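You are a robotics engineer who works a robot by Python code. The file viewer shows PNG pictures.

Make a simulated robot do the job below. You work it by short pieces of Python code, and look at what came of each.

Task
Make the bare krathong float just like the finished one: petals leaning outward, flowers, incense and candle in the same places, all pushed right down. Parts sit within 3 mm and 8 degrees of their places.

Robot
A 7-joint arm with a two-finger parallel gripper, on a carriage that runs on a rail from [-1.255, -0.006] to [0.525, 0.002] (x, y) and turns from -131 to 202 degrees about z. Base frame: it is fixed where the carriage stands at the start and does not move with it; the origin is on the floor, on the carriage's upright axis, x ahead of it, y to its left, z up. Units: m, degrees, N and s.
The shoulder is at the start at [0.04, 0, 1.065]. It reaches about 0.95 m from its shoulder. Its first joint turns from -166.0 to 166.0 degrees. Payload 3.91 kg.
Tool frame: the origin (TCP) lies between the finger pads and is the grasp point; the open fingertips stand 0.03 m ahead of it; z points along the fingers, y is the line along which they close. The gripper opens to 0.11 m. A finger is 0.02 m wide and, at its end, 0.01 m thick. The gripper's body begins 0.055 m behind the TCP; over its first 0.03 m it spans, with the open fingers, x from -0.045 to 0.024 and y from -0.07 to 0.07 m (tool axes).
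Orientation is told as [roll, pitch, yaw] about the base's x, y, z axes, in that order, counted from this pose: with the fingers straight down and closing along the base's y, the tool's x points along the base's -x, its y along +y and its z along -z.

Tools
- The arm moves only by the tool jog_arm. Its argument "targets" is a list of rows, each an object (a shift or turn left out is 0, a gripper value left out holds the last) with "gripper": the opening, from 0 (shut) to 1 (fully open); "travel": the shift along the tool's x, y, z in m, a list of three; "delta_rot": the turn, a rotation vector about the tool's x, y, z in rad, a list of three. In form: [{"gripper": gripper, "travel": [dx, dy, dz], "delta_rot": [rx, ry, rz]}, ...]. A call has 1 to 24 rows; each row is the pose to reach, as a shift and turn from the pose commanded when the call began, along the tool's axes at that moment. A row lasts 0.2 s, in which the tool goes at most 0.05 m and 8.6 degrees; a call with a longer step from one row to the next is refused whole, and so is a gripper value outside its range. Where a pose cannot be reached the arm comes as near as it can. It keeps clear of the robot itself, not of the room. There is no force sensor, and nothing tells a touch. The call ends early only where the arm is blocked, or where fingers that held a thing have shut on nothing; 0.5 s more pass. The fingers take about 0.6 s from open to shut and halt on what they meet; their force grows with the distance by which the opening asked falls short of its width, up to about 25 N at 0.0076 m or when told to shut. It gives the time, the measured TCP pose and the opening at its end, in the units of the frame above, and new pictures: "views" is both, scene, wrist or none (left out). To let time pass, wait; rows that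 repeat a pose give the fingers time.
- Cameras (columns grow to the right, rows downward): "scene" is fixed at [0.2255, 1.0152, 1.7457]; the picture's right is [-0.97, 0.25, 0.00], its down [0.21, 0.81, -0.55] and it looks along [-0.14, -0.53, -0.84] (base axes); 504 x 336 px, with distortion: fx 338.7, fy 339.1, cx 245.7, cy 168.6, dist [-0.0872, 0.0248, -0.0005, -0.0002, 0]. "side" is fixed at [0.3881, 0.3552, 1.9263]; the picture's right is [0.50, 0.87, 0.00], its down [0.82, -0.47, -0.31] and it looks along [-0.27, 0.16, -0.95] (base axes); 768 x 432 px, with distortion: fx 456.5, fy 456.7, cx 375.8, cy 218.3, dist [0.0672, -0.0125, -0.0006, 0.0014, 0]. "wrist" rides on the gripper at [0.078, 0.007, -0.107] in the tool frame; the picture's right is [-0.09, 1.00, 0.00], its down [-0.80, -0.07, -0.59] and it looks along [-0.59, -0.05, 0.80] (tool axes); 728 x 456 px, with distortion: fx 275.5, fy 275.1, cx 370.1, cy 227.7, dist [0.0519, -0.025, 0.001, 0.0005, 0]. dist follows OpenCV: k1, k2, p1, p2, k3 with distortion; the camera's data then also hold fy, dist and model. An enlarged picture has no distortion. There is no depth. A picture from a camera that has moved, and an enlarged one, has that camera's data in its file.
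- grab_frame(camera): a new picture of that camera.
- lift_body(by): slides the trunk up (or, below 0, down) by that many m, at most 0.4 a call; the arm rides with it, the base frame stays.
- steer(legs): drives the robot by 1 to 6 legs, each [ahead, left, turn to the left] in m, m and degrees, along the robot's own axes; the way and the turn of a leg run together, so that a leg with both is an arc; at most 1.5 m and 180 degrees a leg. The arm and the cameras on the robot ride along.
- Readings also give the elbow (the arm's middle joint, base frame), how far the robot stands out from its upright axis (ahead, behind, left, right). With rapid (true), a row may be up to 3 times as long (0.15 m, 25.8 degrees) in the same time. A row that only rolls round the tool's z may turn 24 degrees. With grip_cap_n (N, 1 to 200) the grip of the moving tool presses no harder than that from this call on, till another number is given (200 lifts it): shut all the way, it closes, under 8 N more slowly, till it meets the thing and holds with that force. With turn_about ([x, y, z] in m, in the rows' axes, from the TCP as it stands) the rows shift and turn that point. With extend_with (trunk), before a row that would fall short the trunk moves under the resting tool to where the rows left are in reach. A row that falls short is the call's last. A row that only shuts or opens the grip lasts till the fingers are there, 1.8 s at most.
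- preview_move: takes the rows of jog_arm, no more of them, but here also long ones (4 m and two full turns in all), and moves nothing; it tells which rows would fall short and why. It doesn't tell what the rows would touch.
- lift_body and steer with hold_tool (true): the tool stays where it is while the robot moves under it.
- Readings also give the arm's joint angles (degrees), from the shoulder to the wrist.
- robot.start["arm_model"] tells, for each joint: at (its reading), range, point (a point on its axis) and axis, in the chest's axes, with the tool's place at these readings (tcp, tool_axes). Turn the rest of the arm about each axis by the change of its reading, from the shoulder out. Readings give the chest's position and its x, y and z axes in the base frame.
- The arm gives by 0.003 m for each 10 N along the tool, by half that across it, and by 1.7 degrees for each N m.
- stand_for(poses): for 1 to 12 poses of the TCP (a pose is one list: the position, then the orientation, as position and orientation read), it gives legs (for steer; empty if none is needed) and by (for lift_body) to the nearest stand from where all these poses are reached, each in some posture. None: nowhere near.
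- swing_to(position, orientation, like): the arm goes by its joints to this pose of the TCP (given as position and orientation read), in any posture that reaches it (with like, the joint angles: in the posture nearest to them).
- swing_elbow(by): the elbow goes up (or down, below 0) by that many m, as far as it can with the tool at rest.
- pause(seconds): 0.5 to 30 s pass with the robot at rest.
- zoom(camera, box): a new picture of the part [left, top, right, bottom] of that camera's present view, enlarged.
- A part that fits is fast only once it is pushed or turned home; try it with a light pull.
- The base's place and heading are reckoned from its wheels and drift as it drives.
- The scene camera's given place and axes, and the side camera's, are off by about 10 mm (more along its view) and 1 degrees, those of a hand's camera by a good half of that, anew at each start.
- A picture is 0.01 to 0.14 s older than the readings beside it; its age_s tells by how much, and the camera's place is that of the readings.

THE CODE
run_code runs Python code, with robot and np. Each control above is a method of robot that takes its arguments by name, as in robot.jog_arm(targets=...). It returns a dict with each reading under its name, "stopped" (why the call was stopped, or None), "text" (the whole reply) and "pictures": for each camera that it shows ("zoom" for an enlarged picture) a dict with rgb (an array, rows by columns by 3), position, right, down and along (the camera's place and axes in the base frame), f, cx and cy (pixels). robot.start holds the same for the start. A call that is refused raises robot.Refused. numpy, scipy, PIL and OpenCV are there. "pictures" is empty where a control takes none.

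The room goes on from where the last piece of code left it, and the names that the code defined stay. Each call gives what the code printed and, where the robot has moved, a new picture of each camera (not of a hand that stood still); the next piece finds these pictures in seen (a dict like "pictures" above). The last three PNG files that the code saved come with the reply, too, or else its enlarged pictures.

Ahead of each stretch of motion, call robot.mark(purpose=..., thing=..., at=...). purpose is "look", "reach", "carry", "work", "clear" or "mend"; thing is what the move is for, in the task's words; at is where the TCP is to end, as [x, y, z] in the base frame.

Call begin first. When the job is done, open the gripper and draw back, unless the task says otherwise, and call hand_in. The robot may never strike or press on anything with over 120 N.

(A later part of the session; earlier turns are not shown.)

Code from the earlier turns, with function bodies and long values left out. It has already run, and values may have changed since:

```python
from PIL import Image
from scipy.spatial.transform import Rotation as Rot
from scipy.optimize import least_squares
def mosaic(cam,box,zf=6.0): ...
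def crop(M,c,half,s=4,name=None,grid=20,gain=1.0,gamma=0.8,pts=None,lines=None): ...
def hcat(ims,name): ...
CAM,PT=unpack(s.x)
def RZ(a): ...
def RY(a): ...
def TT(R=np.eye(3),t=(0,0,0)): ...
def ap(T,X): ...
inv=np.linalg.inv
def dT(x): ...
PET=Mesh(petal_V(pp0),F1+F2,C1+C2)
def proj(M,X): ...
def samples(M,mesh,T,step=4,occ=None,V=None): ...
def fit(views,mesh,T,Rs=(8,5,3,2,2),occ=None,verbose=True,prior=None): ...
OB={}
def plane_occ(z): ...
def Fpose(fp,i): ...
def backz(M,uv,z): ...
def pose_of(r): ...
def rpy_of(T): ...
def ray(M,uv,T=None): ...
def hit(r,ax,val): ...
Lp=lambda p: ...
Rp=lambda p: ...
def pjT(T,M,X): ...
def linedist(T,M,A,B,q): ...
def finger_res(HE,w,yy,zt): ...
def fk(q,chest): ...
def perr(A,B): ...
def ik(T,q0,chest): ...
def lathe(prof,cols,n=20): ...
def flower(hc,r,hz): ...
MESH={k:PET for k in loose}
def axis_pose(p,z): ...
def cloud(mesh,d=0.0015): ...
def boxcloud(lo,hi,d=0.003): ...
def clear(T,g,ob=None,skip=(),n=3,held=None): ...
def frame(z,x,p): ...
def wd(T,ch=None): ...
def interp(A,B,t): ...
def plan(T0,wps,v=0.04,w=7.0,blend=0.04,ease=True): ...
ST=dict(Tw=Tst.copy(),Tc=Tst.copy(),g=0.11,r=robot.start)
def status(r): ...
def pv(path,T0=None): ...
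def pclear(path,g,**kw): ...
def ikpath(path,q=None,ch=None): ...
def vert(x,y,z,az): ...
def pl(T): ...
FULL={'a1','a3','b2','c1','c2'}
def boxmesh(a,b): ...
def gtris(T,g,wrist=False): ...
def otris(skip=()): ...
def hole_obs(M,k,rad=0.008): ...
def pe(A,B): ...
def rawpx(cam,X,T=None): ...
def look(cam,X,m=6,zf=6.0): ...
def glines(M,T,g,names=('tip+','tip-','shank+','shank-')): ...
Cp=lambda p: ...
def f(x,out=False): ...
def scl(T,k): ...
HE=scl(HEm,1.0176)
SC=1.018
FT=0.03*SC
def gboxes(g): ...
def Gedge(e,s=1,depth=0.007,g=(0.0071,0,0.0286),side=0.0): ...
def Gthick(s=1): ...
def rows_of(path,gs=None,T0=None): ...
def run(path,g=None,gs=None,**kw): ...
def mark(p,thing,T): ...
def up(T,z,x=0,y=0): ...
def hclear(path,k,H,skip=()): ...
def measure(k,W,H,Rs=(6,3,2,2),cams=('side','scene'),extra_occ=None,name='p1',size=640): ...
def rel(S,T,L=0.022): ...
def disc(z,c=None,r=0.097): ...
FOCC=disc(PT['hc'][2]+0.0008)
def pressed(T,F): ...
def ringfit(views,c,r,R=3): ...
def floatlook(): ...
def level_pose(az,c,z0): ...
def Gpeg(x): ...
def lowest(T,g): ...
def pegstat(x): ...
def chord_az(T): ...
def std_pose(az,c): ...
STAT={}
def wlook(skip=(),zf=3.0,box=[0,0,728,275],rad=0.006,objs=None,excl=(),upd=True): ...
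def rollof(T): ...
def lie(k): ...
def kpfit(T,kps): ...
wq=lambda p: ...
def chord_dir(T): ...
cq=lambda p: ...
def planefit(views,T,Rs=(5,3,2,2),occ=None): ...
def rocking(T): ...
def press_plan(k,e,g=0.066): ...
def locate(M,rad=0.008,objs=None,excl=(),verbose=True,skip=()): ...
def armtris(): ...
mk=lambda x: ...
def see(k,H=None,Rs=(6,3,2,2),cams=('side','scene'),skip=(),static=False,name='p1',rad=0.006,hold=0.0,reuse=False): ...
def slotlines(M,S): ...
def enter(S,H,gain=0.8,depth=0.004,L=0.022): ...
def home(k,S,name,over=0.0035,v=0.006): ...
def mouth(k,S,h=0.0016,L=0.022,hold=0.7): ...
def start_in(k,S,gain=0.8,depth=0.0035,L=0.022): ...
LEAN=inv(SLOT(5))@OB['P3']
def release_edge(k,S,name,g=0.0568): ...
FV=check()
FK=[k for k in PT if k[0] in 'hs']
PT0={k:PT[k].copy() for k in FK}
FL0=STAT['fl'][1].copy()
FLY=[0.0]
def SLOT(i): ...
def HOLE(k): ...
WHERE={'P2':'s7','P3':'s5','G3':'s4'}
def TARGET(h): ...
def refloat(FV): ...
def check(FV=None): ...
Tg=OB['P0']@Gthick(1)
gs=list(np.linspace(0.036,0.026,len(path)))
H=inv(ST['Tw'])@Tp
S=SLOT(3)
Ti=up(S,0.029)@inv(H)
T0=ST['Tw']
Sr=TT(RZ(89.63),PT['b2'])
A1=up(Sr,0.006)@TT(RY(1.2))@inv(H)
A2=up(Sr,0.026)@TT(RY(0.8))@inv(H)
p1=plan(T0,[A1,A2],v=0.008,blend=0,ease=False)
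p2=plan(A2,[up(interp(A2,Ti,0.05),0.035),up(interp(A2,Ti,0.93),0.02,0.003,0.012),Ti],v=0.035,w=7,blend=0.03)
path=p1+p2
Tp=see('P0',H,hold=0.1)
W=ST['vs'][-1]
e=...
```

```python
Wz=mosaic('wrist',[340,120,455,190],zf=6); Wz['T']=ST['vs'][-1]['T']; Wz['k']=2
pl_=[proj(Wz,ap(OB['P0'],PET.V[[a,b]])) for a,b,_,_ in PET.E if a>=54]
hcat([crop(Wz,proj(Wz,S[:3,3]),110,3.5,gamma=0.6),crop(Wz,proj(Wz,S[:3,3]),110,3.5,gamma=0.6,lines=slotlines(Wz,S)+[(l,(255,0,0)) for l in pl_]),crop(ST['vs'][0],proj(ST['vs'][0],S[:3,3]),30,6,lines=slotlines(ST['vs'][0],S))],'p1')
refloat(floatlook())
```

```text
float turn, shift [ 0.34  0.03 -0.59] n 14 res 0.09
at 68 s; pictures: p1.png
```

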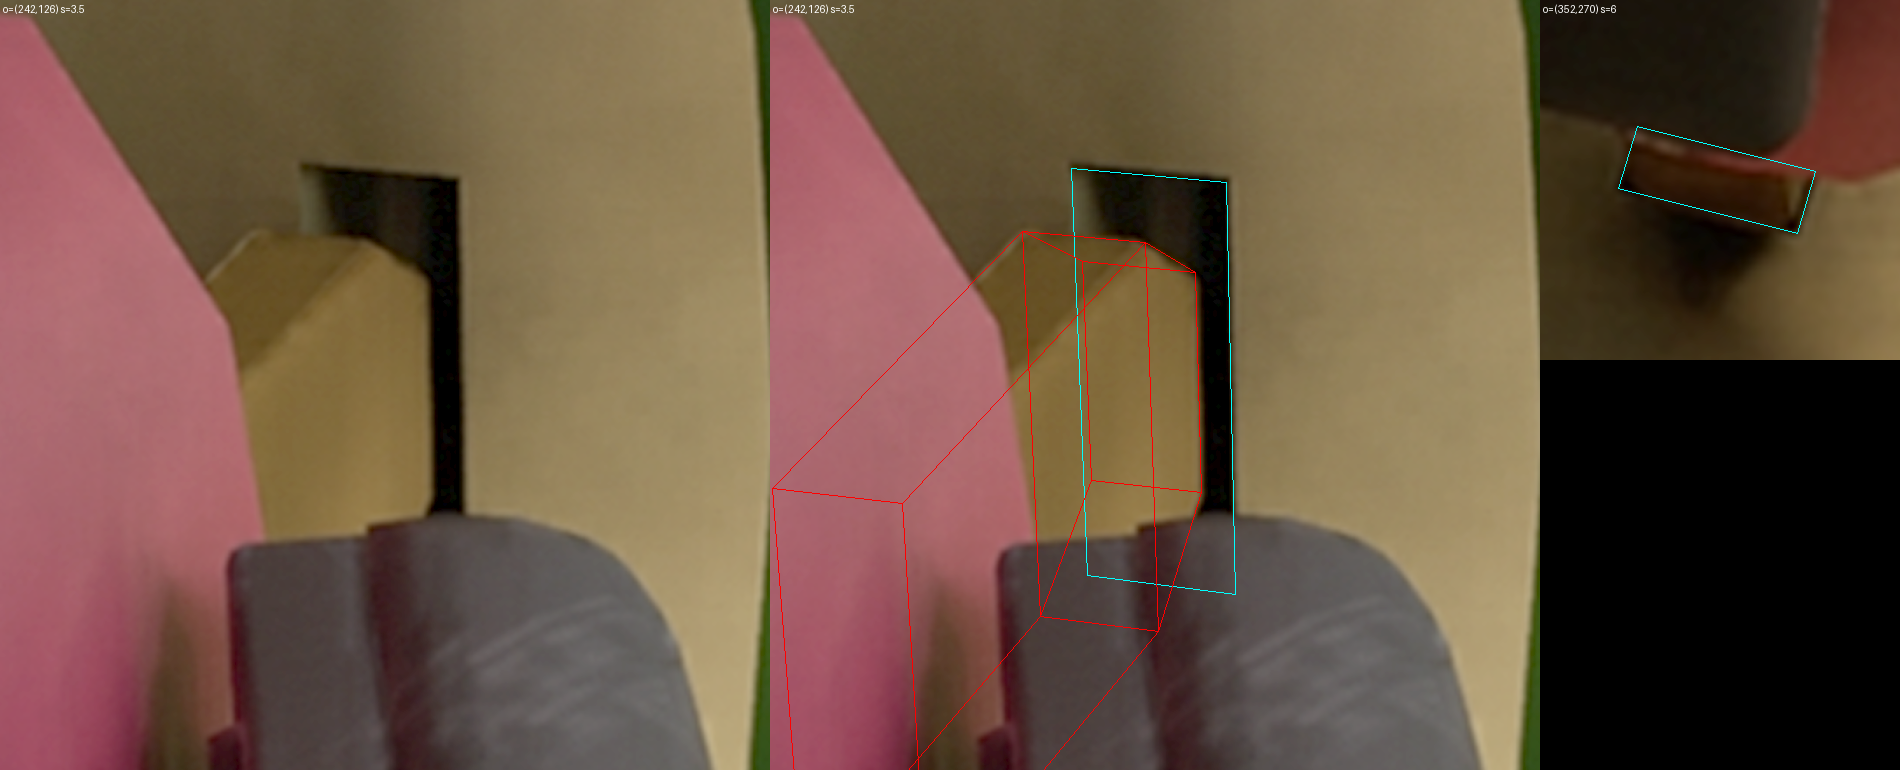

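```python
H=inv(ST['Tw'])@OB['P0']; ST['Tw']=ST['Texp'].copy(); d=S[:3,0]*0.0007+S[:3,1]*0.0002; A=TT(t=d)@ST['Tw']
run([up(A,0.0018),up(A,0.0),up(A,-0.002)])
Tp=see('P0',H,hold=0.3); rel(S,Tp)
```

```text
t 68.5 pos [-0.0114, 0.5363, 0.9293] [-25.0, -0.4, 45.8] gap 0.0141 q [-98.2, 45.7, 4.2, 81.7, -17.6, 74.6, 64.0] chest [0.0004, 0.0001, 1.0644]  
   read-cmd deg [0.16 0.05 0.13] mm [1.5  0.45 0.3 ]
  holes {'hc': 0.6, 'hp': 0.5, 's0': 0.3, 's6': 0.8, 'a0': 0.6, 'a2': 0.1, 'b0': 0.5} {'P2': (194, 0.66), 'P3': (97, 0.46), 'G3': (126, 0.46), 'ra': (54, 0.22), 'rb': (29, 0.41), 'fl': (146, 0.26)}
  fit [('side', 80, 0.28), ('scene', 25, 0.47), ('wrist', 141, 0.6)]
  hand seen-vs-expected rot(world) [-0.03  0.01 -0.03] mm [ 0.76 -0.53  1.09]
  part slip rot(world) [-0.   -0.02 -0.03] mm [ 0.02 -0.03 -0.01]
  in slot frame: base [-0.31  0.14 17.59] peg tip [-0.41  0.24 -4.41] rot [0.27 0.26 0.03]
at 69 s; pictures: scene, wrist, side, p1.png
```

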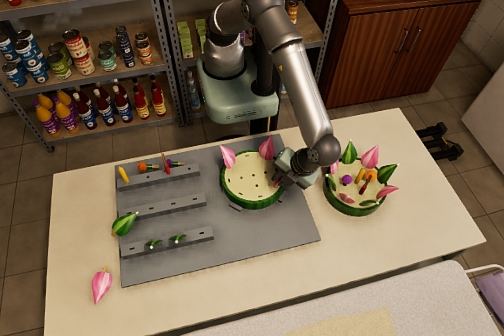

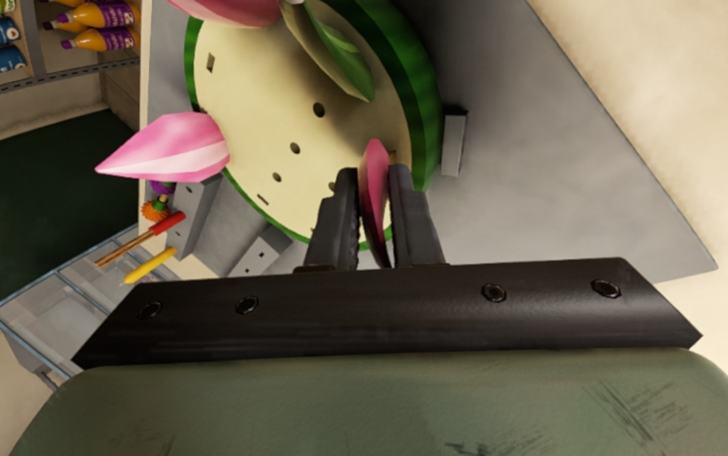

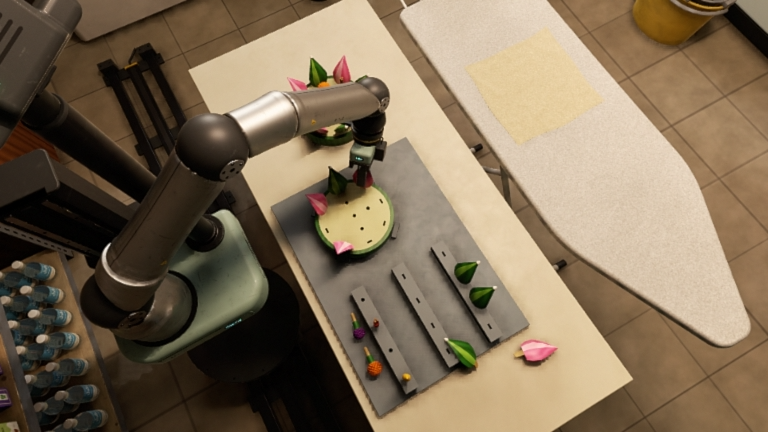

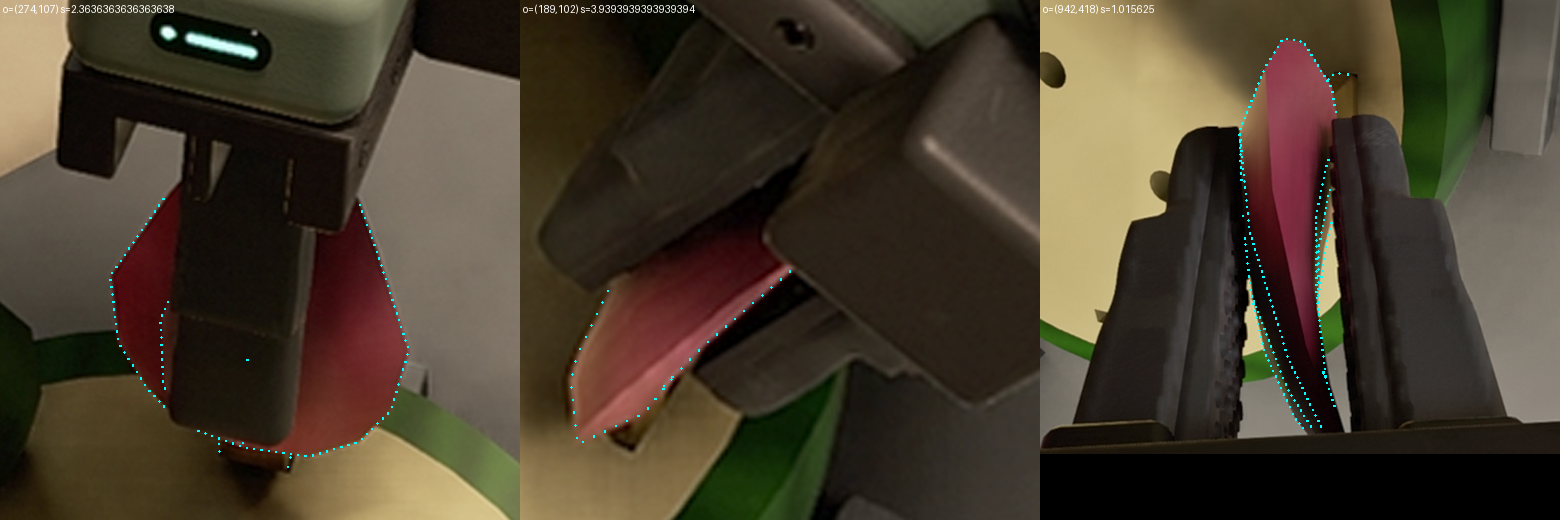

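```python
Tp=home('P0',S,'pink petal',over=0.009)
H=inv(ST['Tw'])@Tp; Tseat=ST['Tw'].copy()
run([up(Tseat,0.002)]); Tp=see('P0',H,hold=0.1); rel(S,Tp); refloat(floatlook())
```

```text
t 70.2 pos [-0.0123, 0.5364, 0.9127] [-24.5, -0.5, 45.8] gap 0.0141 q [-98.2, 46.8, 4.2, 82.5, -17.8, 72.1, 64.7] chest [-0.0007, 0.0003, 1.0631]  
   read-cmd deg [-0.16  0.12  0.07] mm [0.69 0.45 1.51]
  holes {'hc': 0.6, 'hp': 0.5, 's0': 0.3, 's6': 0.8, 'a0': 0.7, 'a2': 0.2, 'b0': 0.5} {'P2': (209, 0.7), 'P3': (120, 0.58), 'G3': (167, 0.52), 'ra': (52, 0.25), 'rb': (21, 0.49), 'fl': (154, 0.27)}
  fit [('side', 55, 0.17), ('scene', 15, 0.62), ('wrist', 138, 0.7)]
  hand seen-vs-expected rot(world) [ 0.33  0.19 -0.01] mm [-0.25 -0.15 -0.45]
  part slip rot(world) [-0.24  0.01  0.06] mm [ 0.05 -0.16  0.07]
  in slot frame: base [ 0.09  0.33 -0.46] peg tip [  0.13   0.39 -22.46] rot [ 0.16 -0.12  0.06]
t 70.8 pos [-0.012, 0.5354, 0.9128] [-24.4, -0.5, 45.8] gap 0.0141 q [-98.1, 46.7, 4.3, 82.6, -17.8, 72.1, 64.5] chest [-0.0007, 0.0004, 1.0634]  
   read-cmd deg [-0.26  0.12  0.07] mm [ 1.   -0.56 -0.35]
  holes {'hc': 0.5, 'hp': 0.5, 's0': 0.2, 's6': 0.8, 'a0': 0.6, 'a2': 0.2, 'b0': 0.4} {'P2': (208, 0.74), 'P3': (120, 0.56), 'G3': (166, 0.49), 'ra': (51, 0.22), 'rb': (22, 0.42), 'fl': (151, 0.26)}
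  fit [('side', 71, 0.18), ('scene', 25, 0.49), ('wrist', 145, 0.69)]
  hand seen-vs-expected rot(world) [0.02 0.19 0.05] mm [ 0.02 -0.05 -0.68]
  part slip rot(world) [ 0.11  0.01 -0.05] mm [-0.05  0.06 -0.06]
  in slot frame: base [0.22 0.43 0.77] peg tip [  0.35   0.51 -21.23] rot [ 0.21 -0.35  0.06]
  float turn, shift [ 0.35  0.04 -0.61] n 14 res 0.1
at 71 s; pictures: scene, wrist, side, p1.png
```

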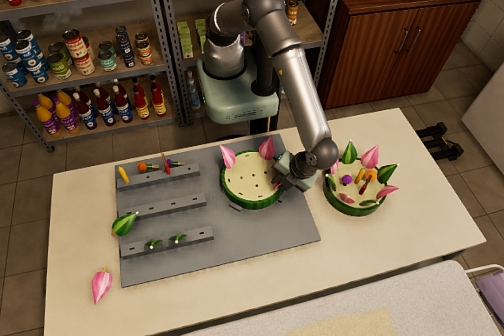

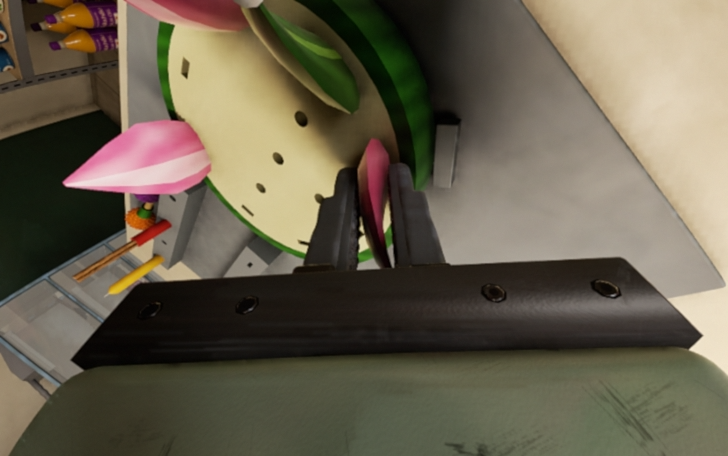

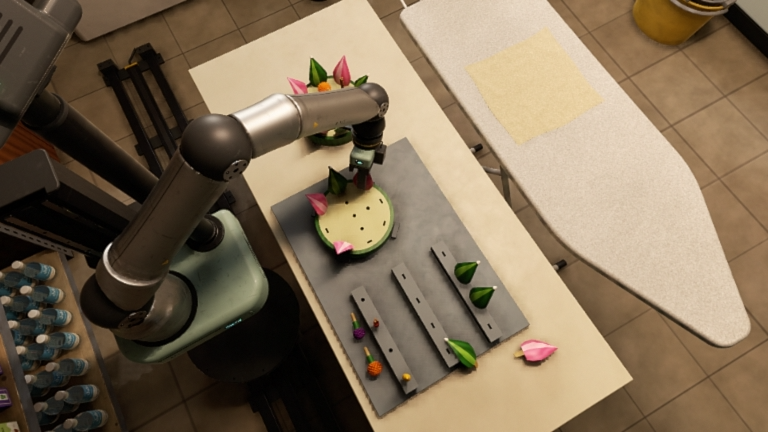

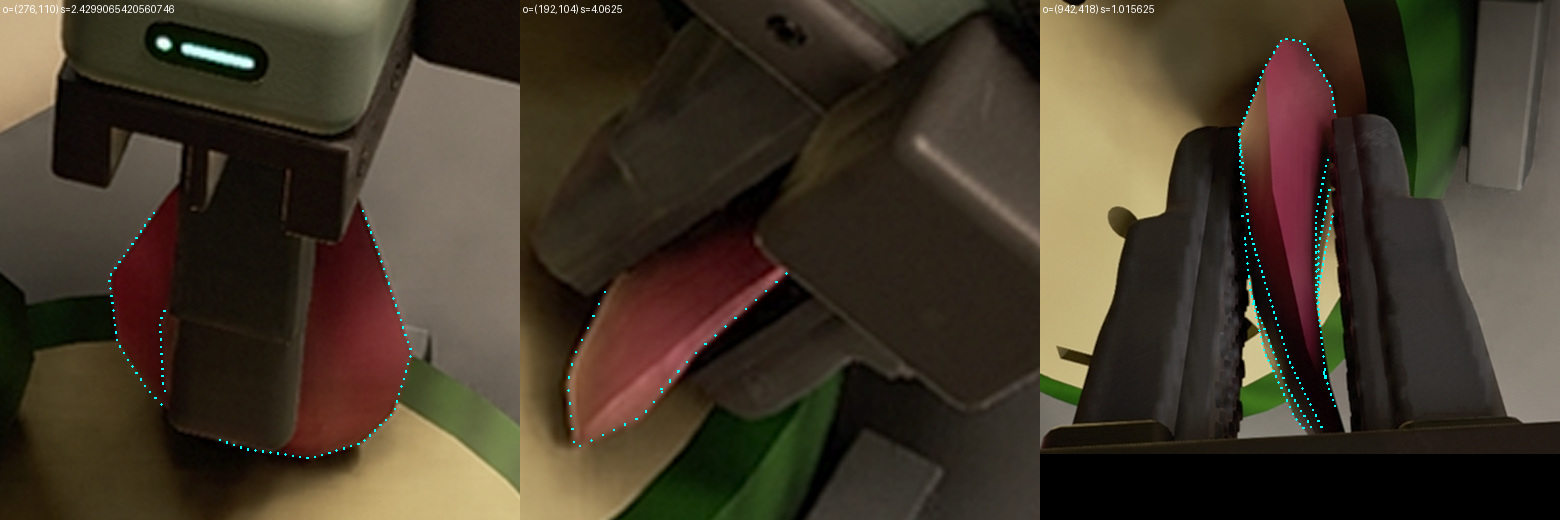

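```python
run([up(Tseat,-0.0015),up(Tseat,0.0)])
T0=ST['Tw']; Tb=T0@TT(t=[0,0,-0.078]); mark('clear','pink petal',Tb); p=plan(T0,[Tb],v=0.025); run([T0]+p,gs=[0.023]+list(np.linspace(0.026,0.04,len(p))))
OB['P0']=S@LEAN; WHERE['P0']='s3'
def gboxes(g):
    B={}; g=g/SC
    for sg,n in ((1,'+'),(-1,'-')):
        for nm,x,y0,y1,z0,z1 in (('tip',10,0,10.3,2,30),('tp2',10,0,11.5,2,26),('tp3',10,0,13,2,20),('shank',10,0,14.6,-45,11),('car',14,-3,16,-66,-43)):
            ys=sorted([sg*(g*500+y0),sg*(g*500+y1)]); B[nm+n]=([-x,ys[0],z0],[x,ys[1],z1])
    B['body']=([-24,-57,-102],[24,57,-55]); B['bump']=([-45,-17,-105],[-24,17,-57]); B['flange']=([-38,-38,-135],[38,38,-102]); B['wrist']=([-42,-42,-255],[42,42,-135])
    B['cam']=([58,-12,-130],[90,22,-92]); B['camarm']=([35,-6,-125],[70,10,-105])
    return {k:(np.array(a)/1000*SC,np.array(b)/1000*SC) for k,(a,b) in B.items()}
ch0=np.array([0,0,1.065])
for e in (50,60,68):
    for dr in (0,3):
        for sd in (-0.003,0,0.003):
            G=TT(t=[0.0071,0,0.0286])@TT(Rot.from_rotvec(np.radians(-dr)*np.array([np.sin(np.radians(e)),0,np.cos(np.radians(e))])).as_matrix())@TT(t=[-0.0071,0,-0.0286])@Gedge(e,1,0.005,side=sd)
            T=OB['G4']@G; print(e,dr,sd,wd(T,ch0),wd(T@TT(t=[0,0,-0.03]),ch0),(FT-ap(inv(G),PET.V[[18,22]])[:,2]).round(4),clear(T,0.060,skip=['G4'],n=2))
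Image.new('RGB',(8,8)).save('p1.png')
```

```text
t 71.3 pos [-0.0124, 0.537, 0.9114] [-24.9, -0.8, 45.9] gap 0.0141 q [-98.4, 47.0, 4.1, 82.4, -18.1, 72.4, 64.9] chest [-0.0007, 0.0004, 1.0635]  
   read-cmd deg [ 0.1  -0.11  0.01] mm [ 0.6   0.99 -0.45]
t 73.2 pos [-0.0345, 0.558, 0.9822] [-24.7, -0.6, 45.9] gap 0.039 q [-99.7, 45.3, 5.0, 73.2, -17.0, 83.1, 63.5] chest [-0.0007, 0.0004, 1.0635]  
   read-cmd deg [-0.1   0.07 -0.07] mm [2.16 0.22 0.8 ]
50 0 -0.003 0.709 0.714 [0.005 0.005] [(0.9, 'tray', 'tip+'), (3.9, 'rb', 'tip-')]
50 0 0 0.707 0.711 [0.005 0.005] [(0.9, 'tray', 'tip+'), (3.3, 'rb', 'tip-')]
50 0 0.003 0.704 0.708 [0.005 0.005] [(0.7, 'tray', 'tip+'), (3.2, 'rb', 'tip-')]
50 3 -0.003 0.704 0.708 [0.0064 0.0036] [(2.5, 'tray', 'tip+'), (2.8, 'rb', 'tip-')]
50 3 0 0.702 0.706 [0.0064 0.0036] [(1.8, 'rb', 'tip-'), (2.5, 'tray', 'tip+')]
50 3 0.003 0.699 0.703 [0.0064 0.0036] [(1.7, 'rb', 'tip-'), (2.3, 'tray', 'tip+')]
60 0 -0.003 0.673 0.673 [0.005 0.005] [(-0.1, 'tray', 'tip+'), (3.7, 'rb', 'tip-')]
60 0 0 0.67 0.67 [0.005 0.005] [(-0.1, 'tray', 'tip+'), (1.8, 'rb', 'tip-')]
60 0 0.003 0.667 0.667 [0.005 0.005] [(-0.7, 'tray', 'tip+'), (1.7, 'rb', 'tip-')]
60 3 -0.003 0.668 0.667 [0.0064 0.0036] [(1.8, 'tray', 'tip+'), (3.3, 'rb', 'tip-')]
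60 3 0 0.665 0.664 [0.0064 0.0036] [(0.8, 'rb', 'tip-'), (1.4, 'tray', 'tip+')]
60 3 0.003 0.662 0.661 [0.0064 0.0036] [(0.4, 'rb', 'tip-'), (0.5, 'tray', 'tip+')]
68 0 -0.003 0.644 0.64 [0.005 0.005] [(-0.1, 'tray', 'tip+'), (4.0, 'rb', 'tip-')]
68 0 0 0.641 0.637 [0.005 0.005] [(-0.6, 'tray', 'tip+'), (1.6, 'rb', 'tip-')]
68 0 0.003 0.639 0.635 [0.005 0.005] [(-0.8, 'tray', 'tip+'), (0.2, 'rb', 'tip-')]
68 3 -0.003 0.639 0.634 [0.0064 0.0036] [(1.2, 'tray', 'tip+'), (3.8, 'rb', 'tip-')]
68 3 0 0.636 0.631 [0.0064 0.0036] [(0.4, 'tray', 'tip+'), (1.5, 'rb', 'tip-')]
68 3 0.003 0.633 0.629 [0.0064 0.0036] [(-0.1, 'tray', 'tip+'), (0.0, 'rb', 'tip-')]
at 73 s; pictures: scene, wrist, side, p1.png
```

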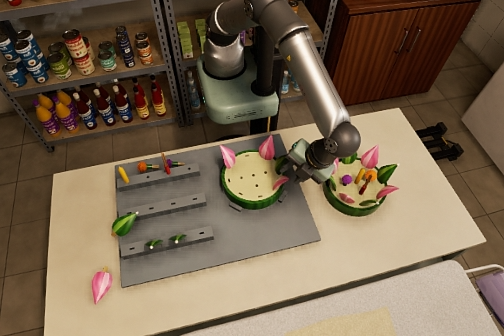

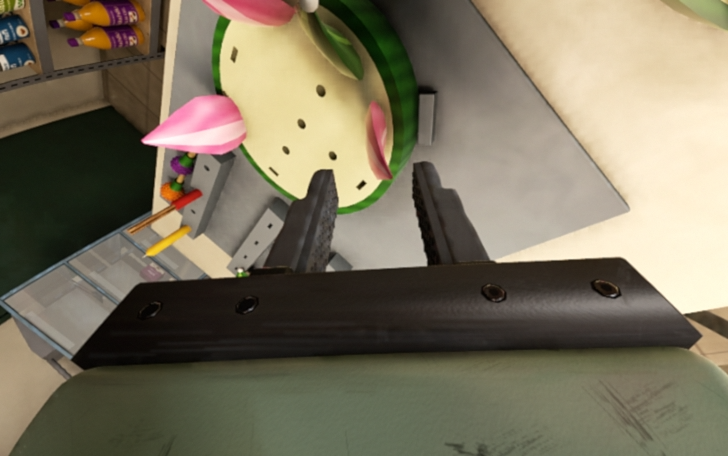

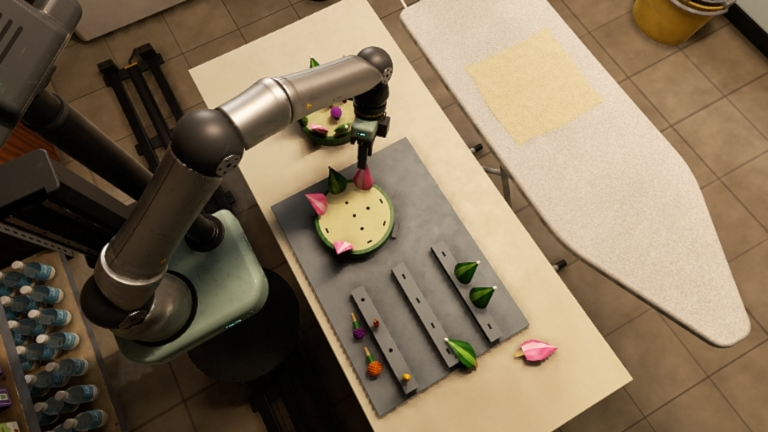

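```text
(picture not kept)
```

```python
FV=check(); Tp=see('P0',static=True,Rs=(3,2))
def Gedge2(e,dr,depth,sd): return TT(t=[0.0071,0,0.0286])@TT(Rot.from_rotvec(np.radians(-dr)*np.array([np.sin(np.radians(e)),0,np.cos(np.radians(e))])).as_matrix())@TT(t=[-0.0071,0,-0.0286])@Gedge(e,1,depth,side=sd)
G=Gedge2(60,2,0.0048,-0.0035); Tg=OB['G4']@G; print(clear(Tg,0.061,skip=['G4'],n=5))
for g in (0.0516,0.055): print(clear(SLOT(6)@G,g,skip=['G4']), clear(SLOT(0)@G,g,skip=['G4'],n=1))
Th=Tg@TT(t=[0,0,-0.02]); T0=ST['Tw']
path=plan(T0,[up(interp(T0,Th,0.1),0.025,0,0),up(interp(T0,Th,0.9),0.08,0,-0.01),Th],v=0.04,w=7); print([clear(T,0.064,n=1) for T in path]); pv(path+[Tg]); ikpath(path+[Tg])
```

```text
float turn, shift [ 0.34  0.04 -0.61] n 16 res 0.09
P2 s7 [115, 147]  in slot frame: base [ 0.43 -0.33  0.16] peg tip [ -0.85  -0.26 -21.8 ] rot [ 0.19  3.33 -0.2 ]
P3 s5 [170, 145]  in slot frame: base [-0.01  0.22 -0.02] peg tip [ -0.34   0.19 -22.02] rot [-0.06  0.85  4.31]
G3 s4 [161, 73]  in slot frame: base [-0.19 -0.01 -0.65] peg tip [ -0.36  -0.04 -22.65] rot [-0.06  0.45  0.08]
P0 s3 [148, 100]  in slot frame: base [ 0.09  0.29 -0.44] peg tip [ -0.67   0.29 -22.43] rot [-0.    1.96  0.09]
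  holes {'hc': 0.5, 'ho': 0.7, 'hi': 0.6, 'hp': 0.4, 's0': 0.3, 's2': 0.7, 's6': 0.3, 'a0': 0.3, 'a2': 0.1, 'b0': 0.4, 'b1': 0.3, 'b2': 0.4} {'P2': (152, 0.42), 'P3': (92, 0.42), 'G3': (93, 0.49), 'P0': (95, 0.51), 'ra': (59, 0.14), 'rb': (52, 0.26), 'fl': (132, 0.39)}
  fit [('side', 147, 0.13), ('scene', 95, 0.23), ('wrist', 99, 0.36)]
  hand seen-vs-expected rot(world) [-0.02 -0.2   0.07] mm [-0.12 -0.7  -0.65]
  part moved rot(world) [-0.01  0.05  0.02] mm [-0.01  0.01  0.14]
[(1.6, 'tray', 'tip+'), (4.1, 'rb', 'tip-'), (12.9, 'table', 'tip+'), (15.2, 'rc', 'shank+'), (29.7, 'G2', 'body')]
[(0.5, 'P3', 'tp2+'), (2.7, 'P2', 'tp2-'), (16.6, 'float', 'tip-')] [(3.9, 'P2', 'tp2+')]
[(-0.9, 'P3', 'tp2+'), (1.0, 'P2', 'tp2-'), (16.5, 'float', 'tip-')] [(2.2, 'P2', 'tp2+')]
[[(11.7, 'P0', 'tip+')], [(25.6, 'P0', 'tip+')], [(50.6, 'P0', 'tip+')], [(79.5, 'P0', 'tip+')], [(112.5, 'P0', 'tp2+')], [(127.9, 'table', 'tip+')], [(125.1, 'G1', 'tip+')], [(87.9, 'G1', 'tip+')], [(71.2, 'G1', 'tip+')], [(70.0, 'G1', 'tip+')], [(69.8, 'G2', 'tip+')], [(62.1, 'G2', 'tip+')], [(45.8, 'rc', 'tip+')], [(22.2, 'rc', 'tip+')], [(13.4, 'G4', 'tip-')]]
every row is in reach
ik [-61.  59.  -0.  63. -30.  59.  40.] err 0.0
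at 73 s; pictures: scene, wrist, side, p1.png
```

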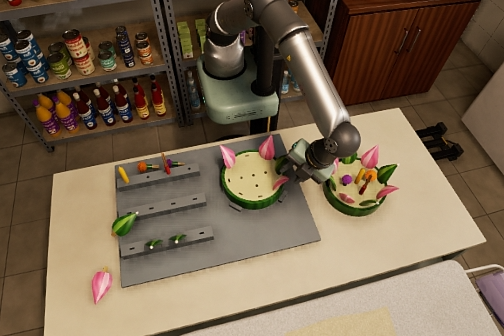

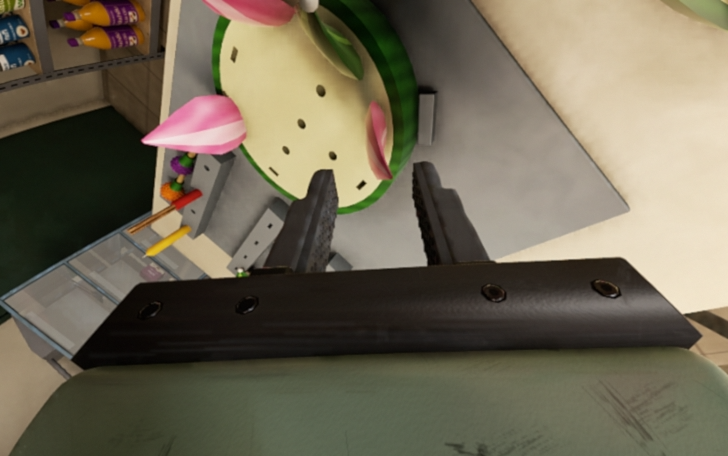

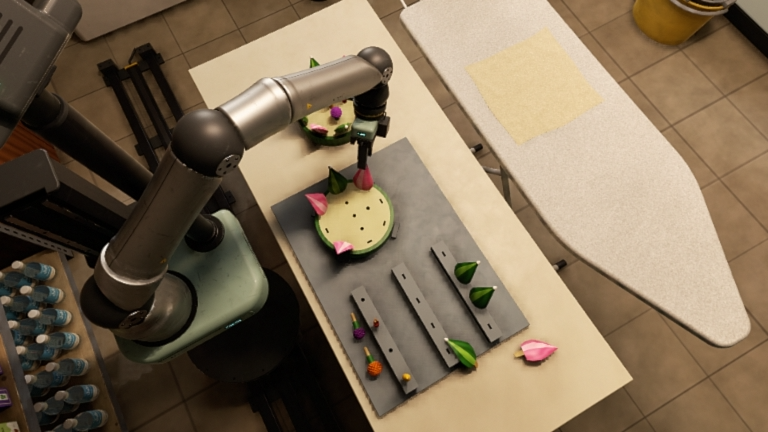

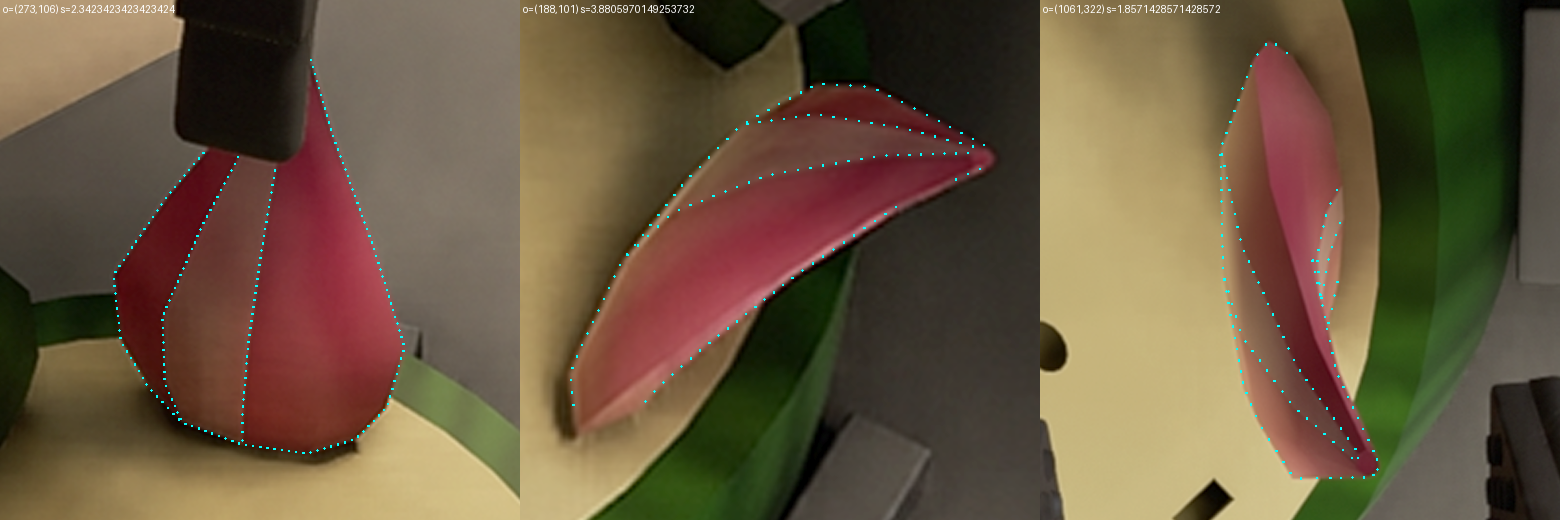

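```python
T0=ST['Tw']; path=plan(T0,[up(interp(T0,Th,0.1),0.025,0,0),up(interp(T0,Th,0.9),0.06,0,-0.01),Th],v=0.04,w=7)
mark('reach','green petal',Tg); run(path,gs=[None,None]+[0.063]*(len(path)-2))
Tp=see('G4',static=True,Rs=(3,2)); lie('G4')
```

```text
t 76.6 pos [0.4335, 0.5513, 0.8977] [-23.2, -12.0, 40.3] gap 0.0621 q [-64.7, 57.0, -5.0, 65.0, -25.6, 58.7, 37.9] chest [-0.0008, 0.0004, 1.0635]  
   read-cmd deg [-0.09  0.26 -0.35] mm [2.48 1.19 1.4 ]
  holes {} {'P1': (9, 0.26), 'G4': (161, 0.31), 'G2': (149, 0.28)}
  fit [('side', 123, 0.19), ('scene', 74, 0.11), ('wrist', 161, 0.31)]
  hand seen-vs-expected rot(world) [-0.16  0.31  0.44] mm [-2.34  1.55  3.1 ]
  part moved rot(world) [-0.08  0.13 -0.05] mm [-0.11  0.06  0.07]
G4 roll 24.4 az 202.2 centre [0.4553 0.5421 0.8545] edges z [0.8654 0.8436] tip 0.8649 peg 0.8229
at 77 s; pictures: scene, wrist, side, p1.png
```

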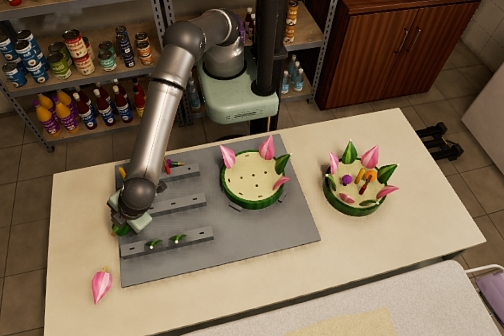

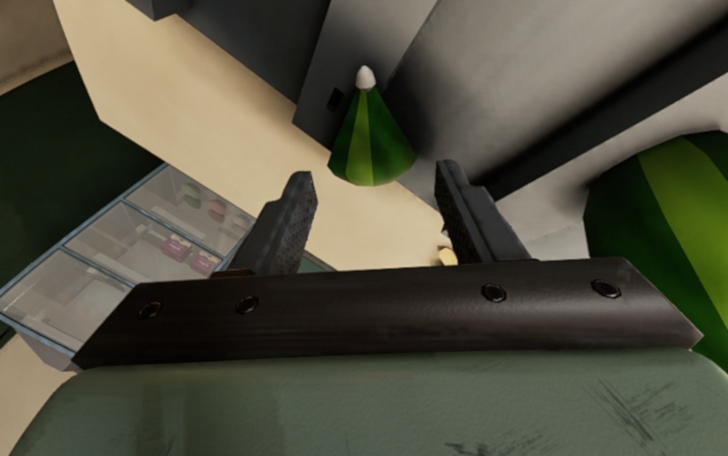

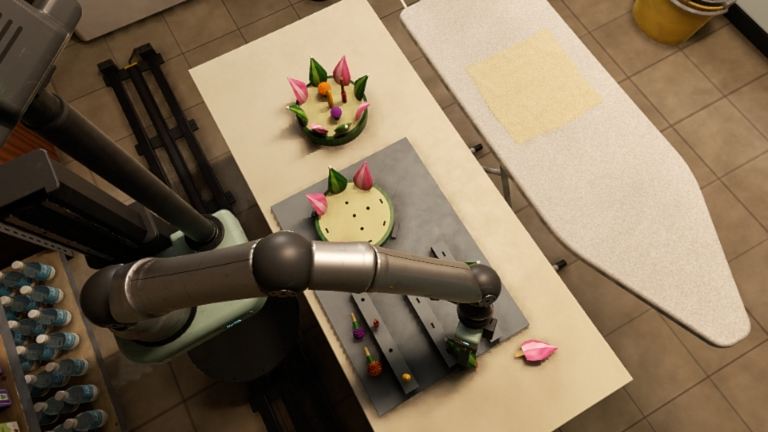

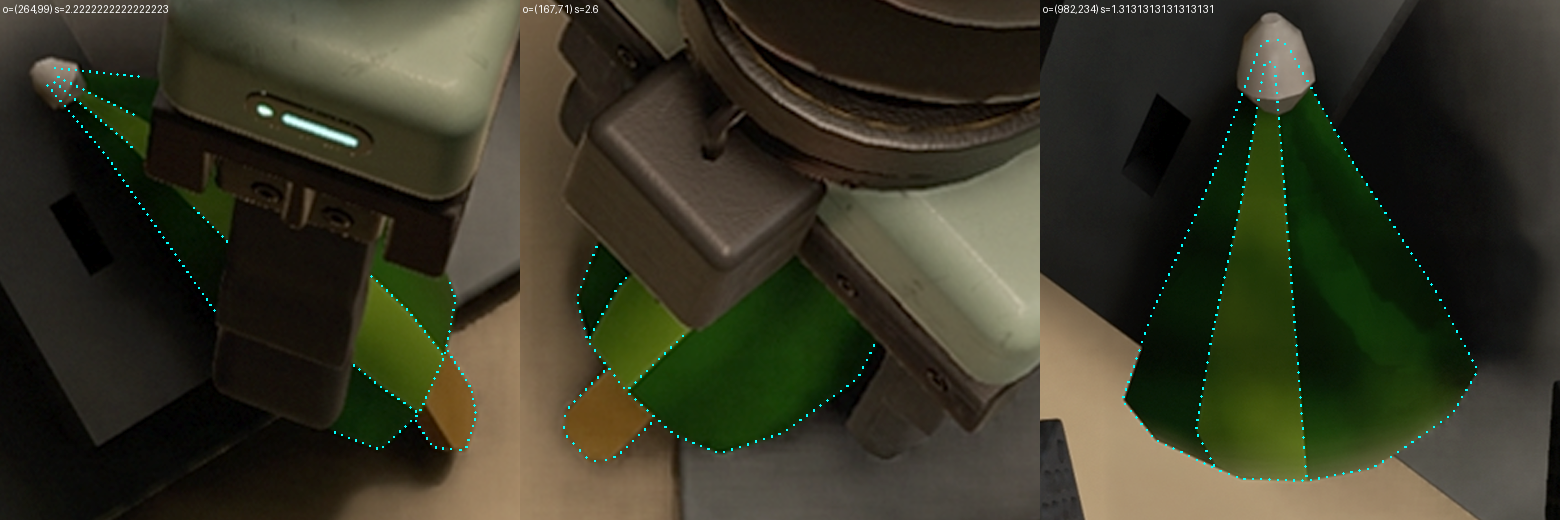

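```python
Tg=OB['G4']@G; path=plan(ST['Tw'],[Tg@TT(t=[0,0,-0.008]),Tg],v=0.009,blend=0.004); run(path)
Tp=see('G4',static=True,Rs=(3,2)); v=ap(inv(ST['Tw'])@Tp,PET.V[[18,22]]); print('vertices in tool',v*1000,lowest(ST['Tw'],ST['g']))
if v[:,2].max()<FT-0.003 and abs(v[:,1].mean())<0.001:
    run([ST['Tw']],g=0.04); H=inv(ST['Tw'])@Tp; Tp=see('G4',H,Rs=(4,2,2)); H=inv(ST['Tw'])@Tp; print('vertices in tool',ap(H,PET.V[[18,22]])*1000)
```

```text
t 77.7 pos [0.4436, 0.5455, 0.8772] [-23.2, -12.7, 39.7] gap 0.0621 q [-64.3, 58.6, -5.7, 65.7, -26.1, 56.1, 39.1] chest [-0.0008, 0.0004, 1.0635]  
   read-cmd deg [-0.11 -0.16 -0.04] mm [2.26 0.21 1.39]
  holes {} {'G4': (165, 0.36), 'G2': (76, 0.27)}
  fit [('side', 88, 0.18), ('scene', 59, 0.11), ('wrist', 166, 0.32)]
  hand seen-vs-expected rot(world) [ 0.09 -0.47 -0.16] mm [-1.78 -0.5  -0.1 ]
  part moved rot(world) [ 0.04 -0.05 -0.11] mm [ 0.03 -0.03  0.01]
vertices in tool [[  1.9007 -26.7555  25.4709]
 [  2.0357  25.8491  27.0874]] 0.8324607075094906
t 78.2 pos [0.4435, 0.5459, 0.8774] [-23.1, -12.6, 39.5] gap 0.0508 q [-64.3, 58.7, -5.7, 65.5, -25.9, 56.3, 39.2] chest [-0.0007, 0.0003, 1.0635]  
   read-cmd deg [-0.17  0.01  0.1 ] mm [2.16 0.61 1.59]
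  holes {} {'G2': (66, 0.25)}
  fit [('side', 51, 0.44), ('scene', 38, 0.42), ('wrist', 160, 0.31)]
  hand seen-vs-expected rot(world) [1.65 1.1  1.13] mm [ 1.65 -2.55  0.41]
  part slip rot(world) [0.57 0.4  0.03] mm [-0.46  0.51  0.13]
vertices in tool [[  1.9584 -26.3773  25.408 ]
 [  1.9692  26.2429  26.3999]]
at 78 s; pictures: scene, wrist, side, p1.png
```

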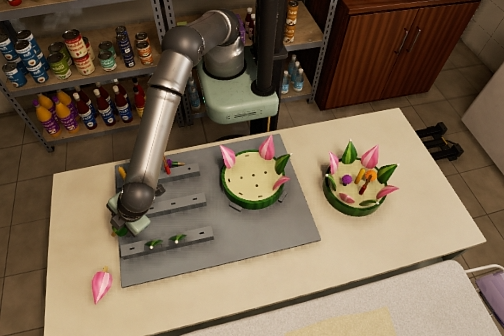

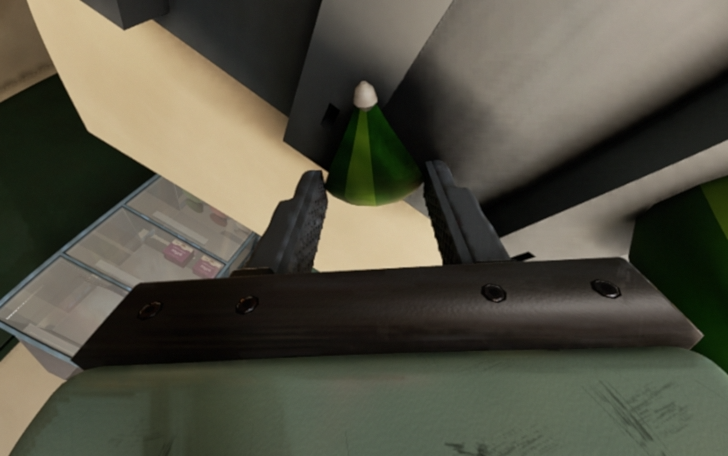

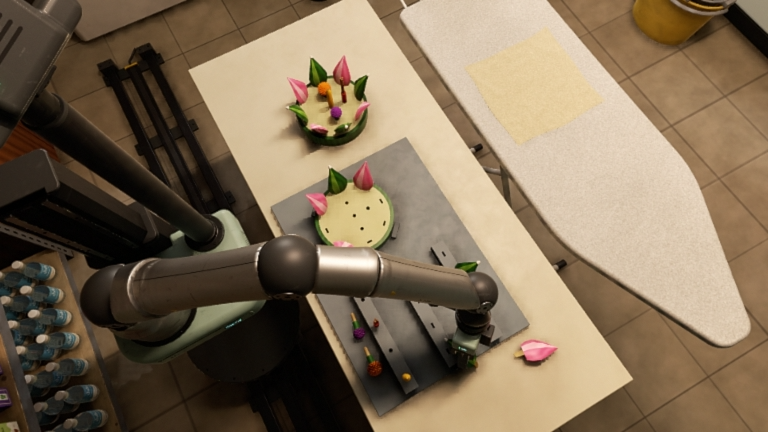

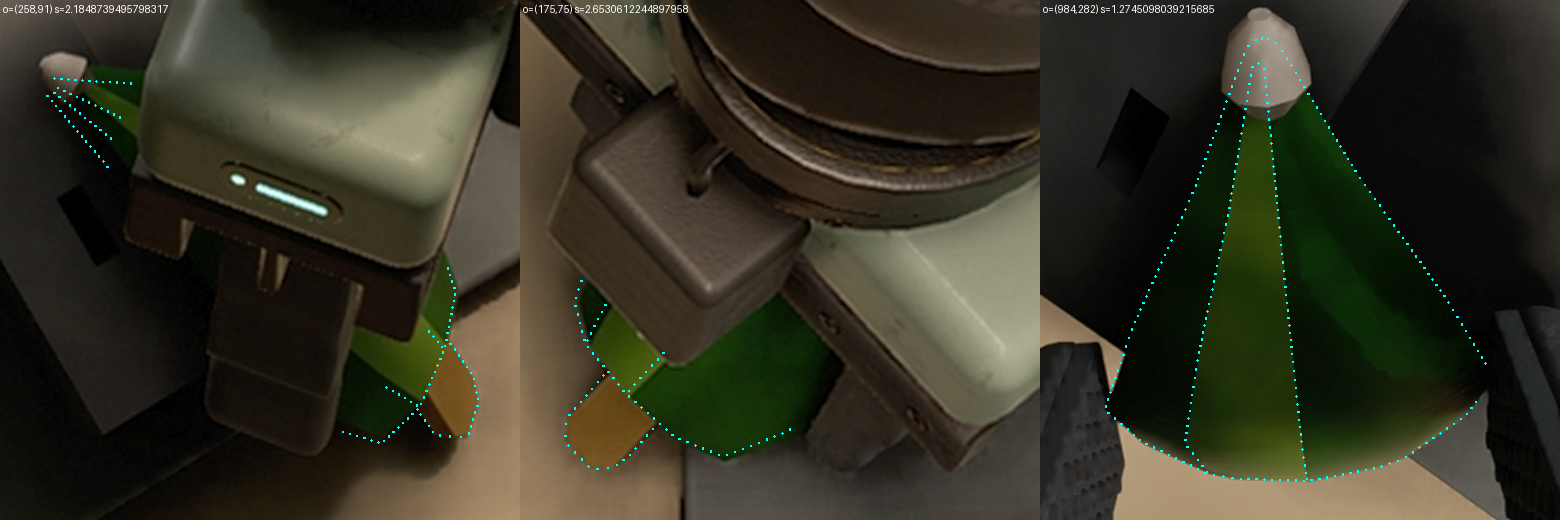

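```python
ST['Tw']=ST['Texp'].copy(); W=ST['vs'][-1]; W['T']=ST['Tw']@HE
Tp=fit(ST['vs'],PET,ST['Tw']@H,Rs=(3,2,2),occ=gtris(ST['Tw'],ST['g'],True)); H=inv(ST['Tw'])@Tp; OB['G4']=Tp; print(ap(H,PET.V[[18,22]])*1000)
S=SLOT(6); Ti=up(S,0.034)@inv(H); T0=ST['Tw']
path=plan(T0,[up(interp(T0,Ti,0.02),0.07,0.004,0.004),up(interp(T0,Ti,0.85),0.06,-0.05,0.06),up(Ti,0.02,0,0.01),Ti],v=0.035,w=7); print([clear(T,0.052,n=1,skip=['G4'])[0] for T in path]); hclear(path,'G4',H); pv(path); ikpath(path)
print([clear(up(S,z)@inv(H),0.0517,skip=['G4'],n=2) for z in (0.027,0.015,0.005,0)])
```

```text
fit [('side', 87, 0.2), ('scene', 56, 0.1), ('wrist', 158, 0.36)]
[[  1.861  -26.539   25.654 ]
 [  1.7896  26.0748  26.9411]]
[(17.3, 'rb', 'tip-'), (40.9, 'rc', 'tip+'), (61.9, 'rc', 'tip+'), (64.4, 'G2', 'tip+'), (74.1, 'G2', 'tip+'), (80.8, 'G1', 'tip+'), (88.5, 'inc', 'tip-'), (86.2, 'inc', 'tip-'), (110.9, 'P2', 'tip+'), (127.0, 'table', 'tip+'), (132.8, 'table', 'tip+'), (138.9, 'table', 'tip+'), (91.1, 'P0', 'tip+'), (76.3, 'G3', 'tip+'), (45.7, 'P2', 'tip-'), (25.1, 'P3', 'tip+'), (16.0, 'P3', 'tip+')]
held 12rb 36rb 44rb 45rb 46rb 47rb 49rb - - - - - - - 40float 24float 12float
every row is in reach
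ik [-87.  32.   1. 103.   0.  74.  -2.] err 0.0
[[(12.2, 'P3', 'tip+'), (14.8, 'P2', 'tip-')], [(5.5, 'P3', 'tip+'), (7.8, 'P2', 'tip-')], [(1.4, 'P3', 'tip+'), (4.1, 'P2', 'tp2-')], [(0.3, 'P3', 'tp2+'), (3.1, 'P2', 'tp2-')]]
at 78 s; pictures: scene, wrist, side
```

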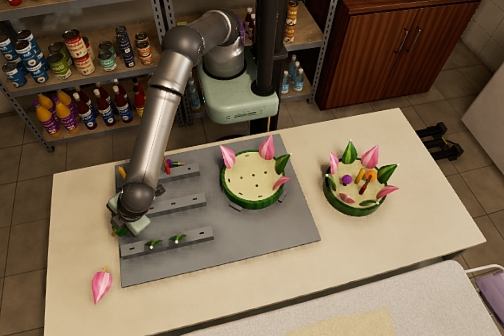

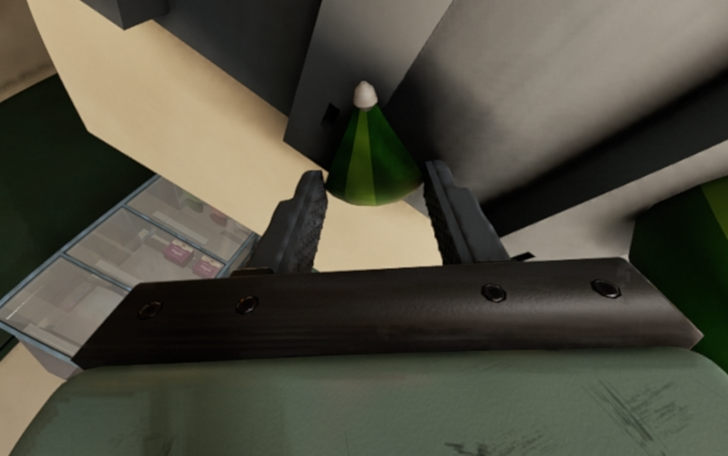

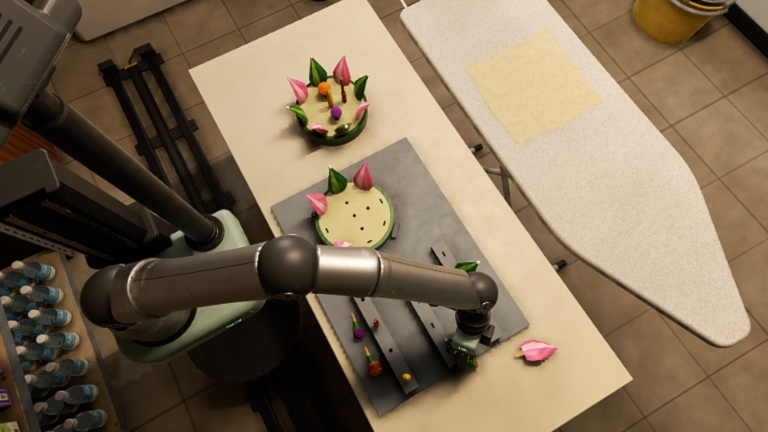

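```python
Ti=up(S,0.032)@inv(H)
path=plan(T0,[up(interp(T0,Ti,0.02),0.07,0.004,0.004),up(interp(T0,Ti,0.9),0.035,-0.03,0.055),Ti],v=0.035,w=7); pclear(path,0.052,skip=['G4']); hclear(path,'G4',H)
mark('carry','green petal',S@inv(H)); run(path)
Tp=see('G4',H,hold=0.3); rel(S,Tp); W=ST['vs'][-1]
```

```text
path 16 [((14.8, 'P3', 'tip+'), 15), ((17.7, 'rb', 'tip-'), 0), ((22.2, 'P2', 'tip-'), 14)]
held 12rb 37rb 43rb 41rb 39rb 38rb 39rb 40rb 41rb 45rb 32float 33float 34float 26float 15float 10float
t 81.9 pos [0.0575, 0.4095, 0.9519] [1.6, 29.7, 90.5] gap 0.0508 q [-71.0, 34.4, 21.6, 103.8, -9.9, 74.2, 7.5] chest [-0.0007, 0.0004, 1.0635]  
   read-cmd deg [-0.13 -0.12 -0.02] mm [0.83 0.17 0.92]
  holes {'a0': 1.9} {'P2': (13, 1.84), 'P3': (120, 0.16), 'ra': (65, 0.54)}
  fit [('side', 101, 0.15), ('scene', 18, 0.42), ('wrist', 160, 0.25)]
  hand seen-vs-expected rot(world) [ 0.01  0.11 -0.24] mm [ 3.22  2.81 -0.52]
  part slip rot(world) [0.18 0.17 0.1 ] mm [-0.18  0.11 -0.19]
  in slot frame: base [-2.93  2.91 31.28] peg tip [-3.    2.8   9.28] rot [-0.28  0.18 -0.14]
at 82 s; pictures: scene, wrist, side, p1.png
```

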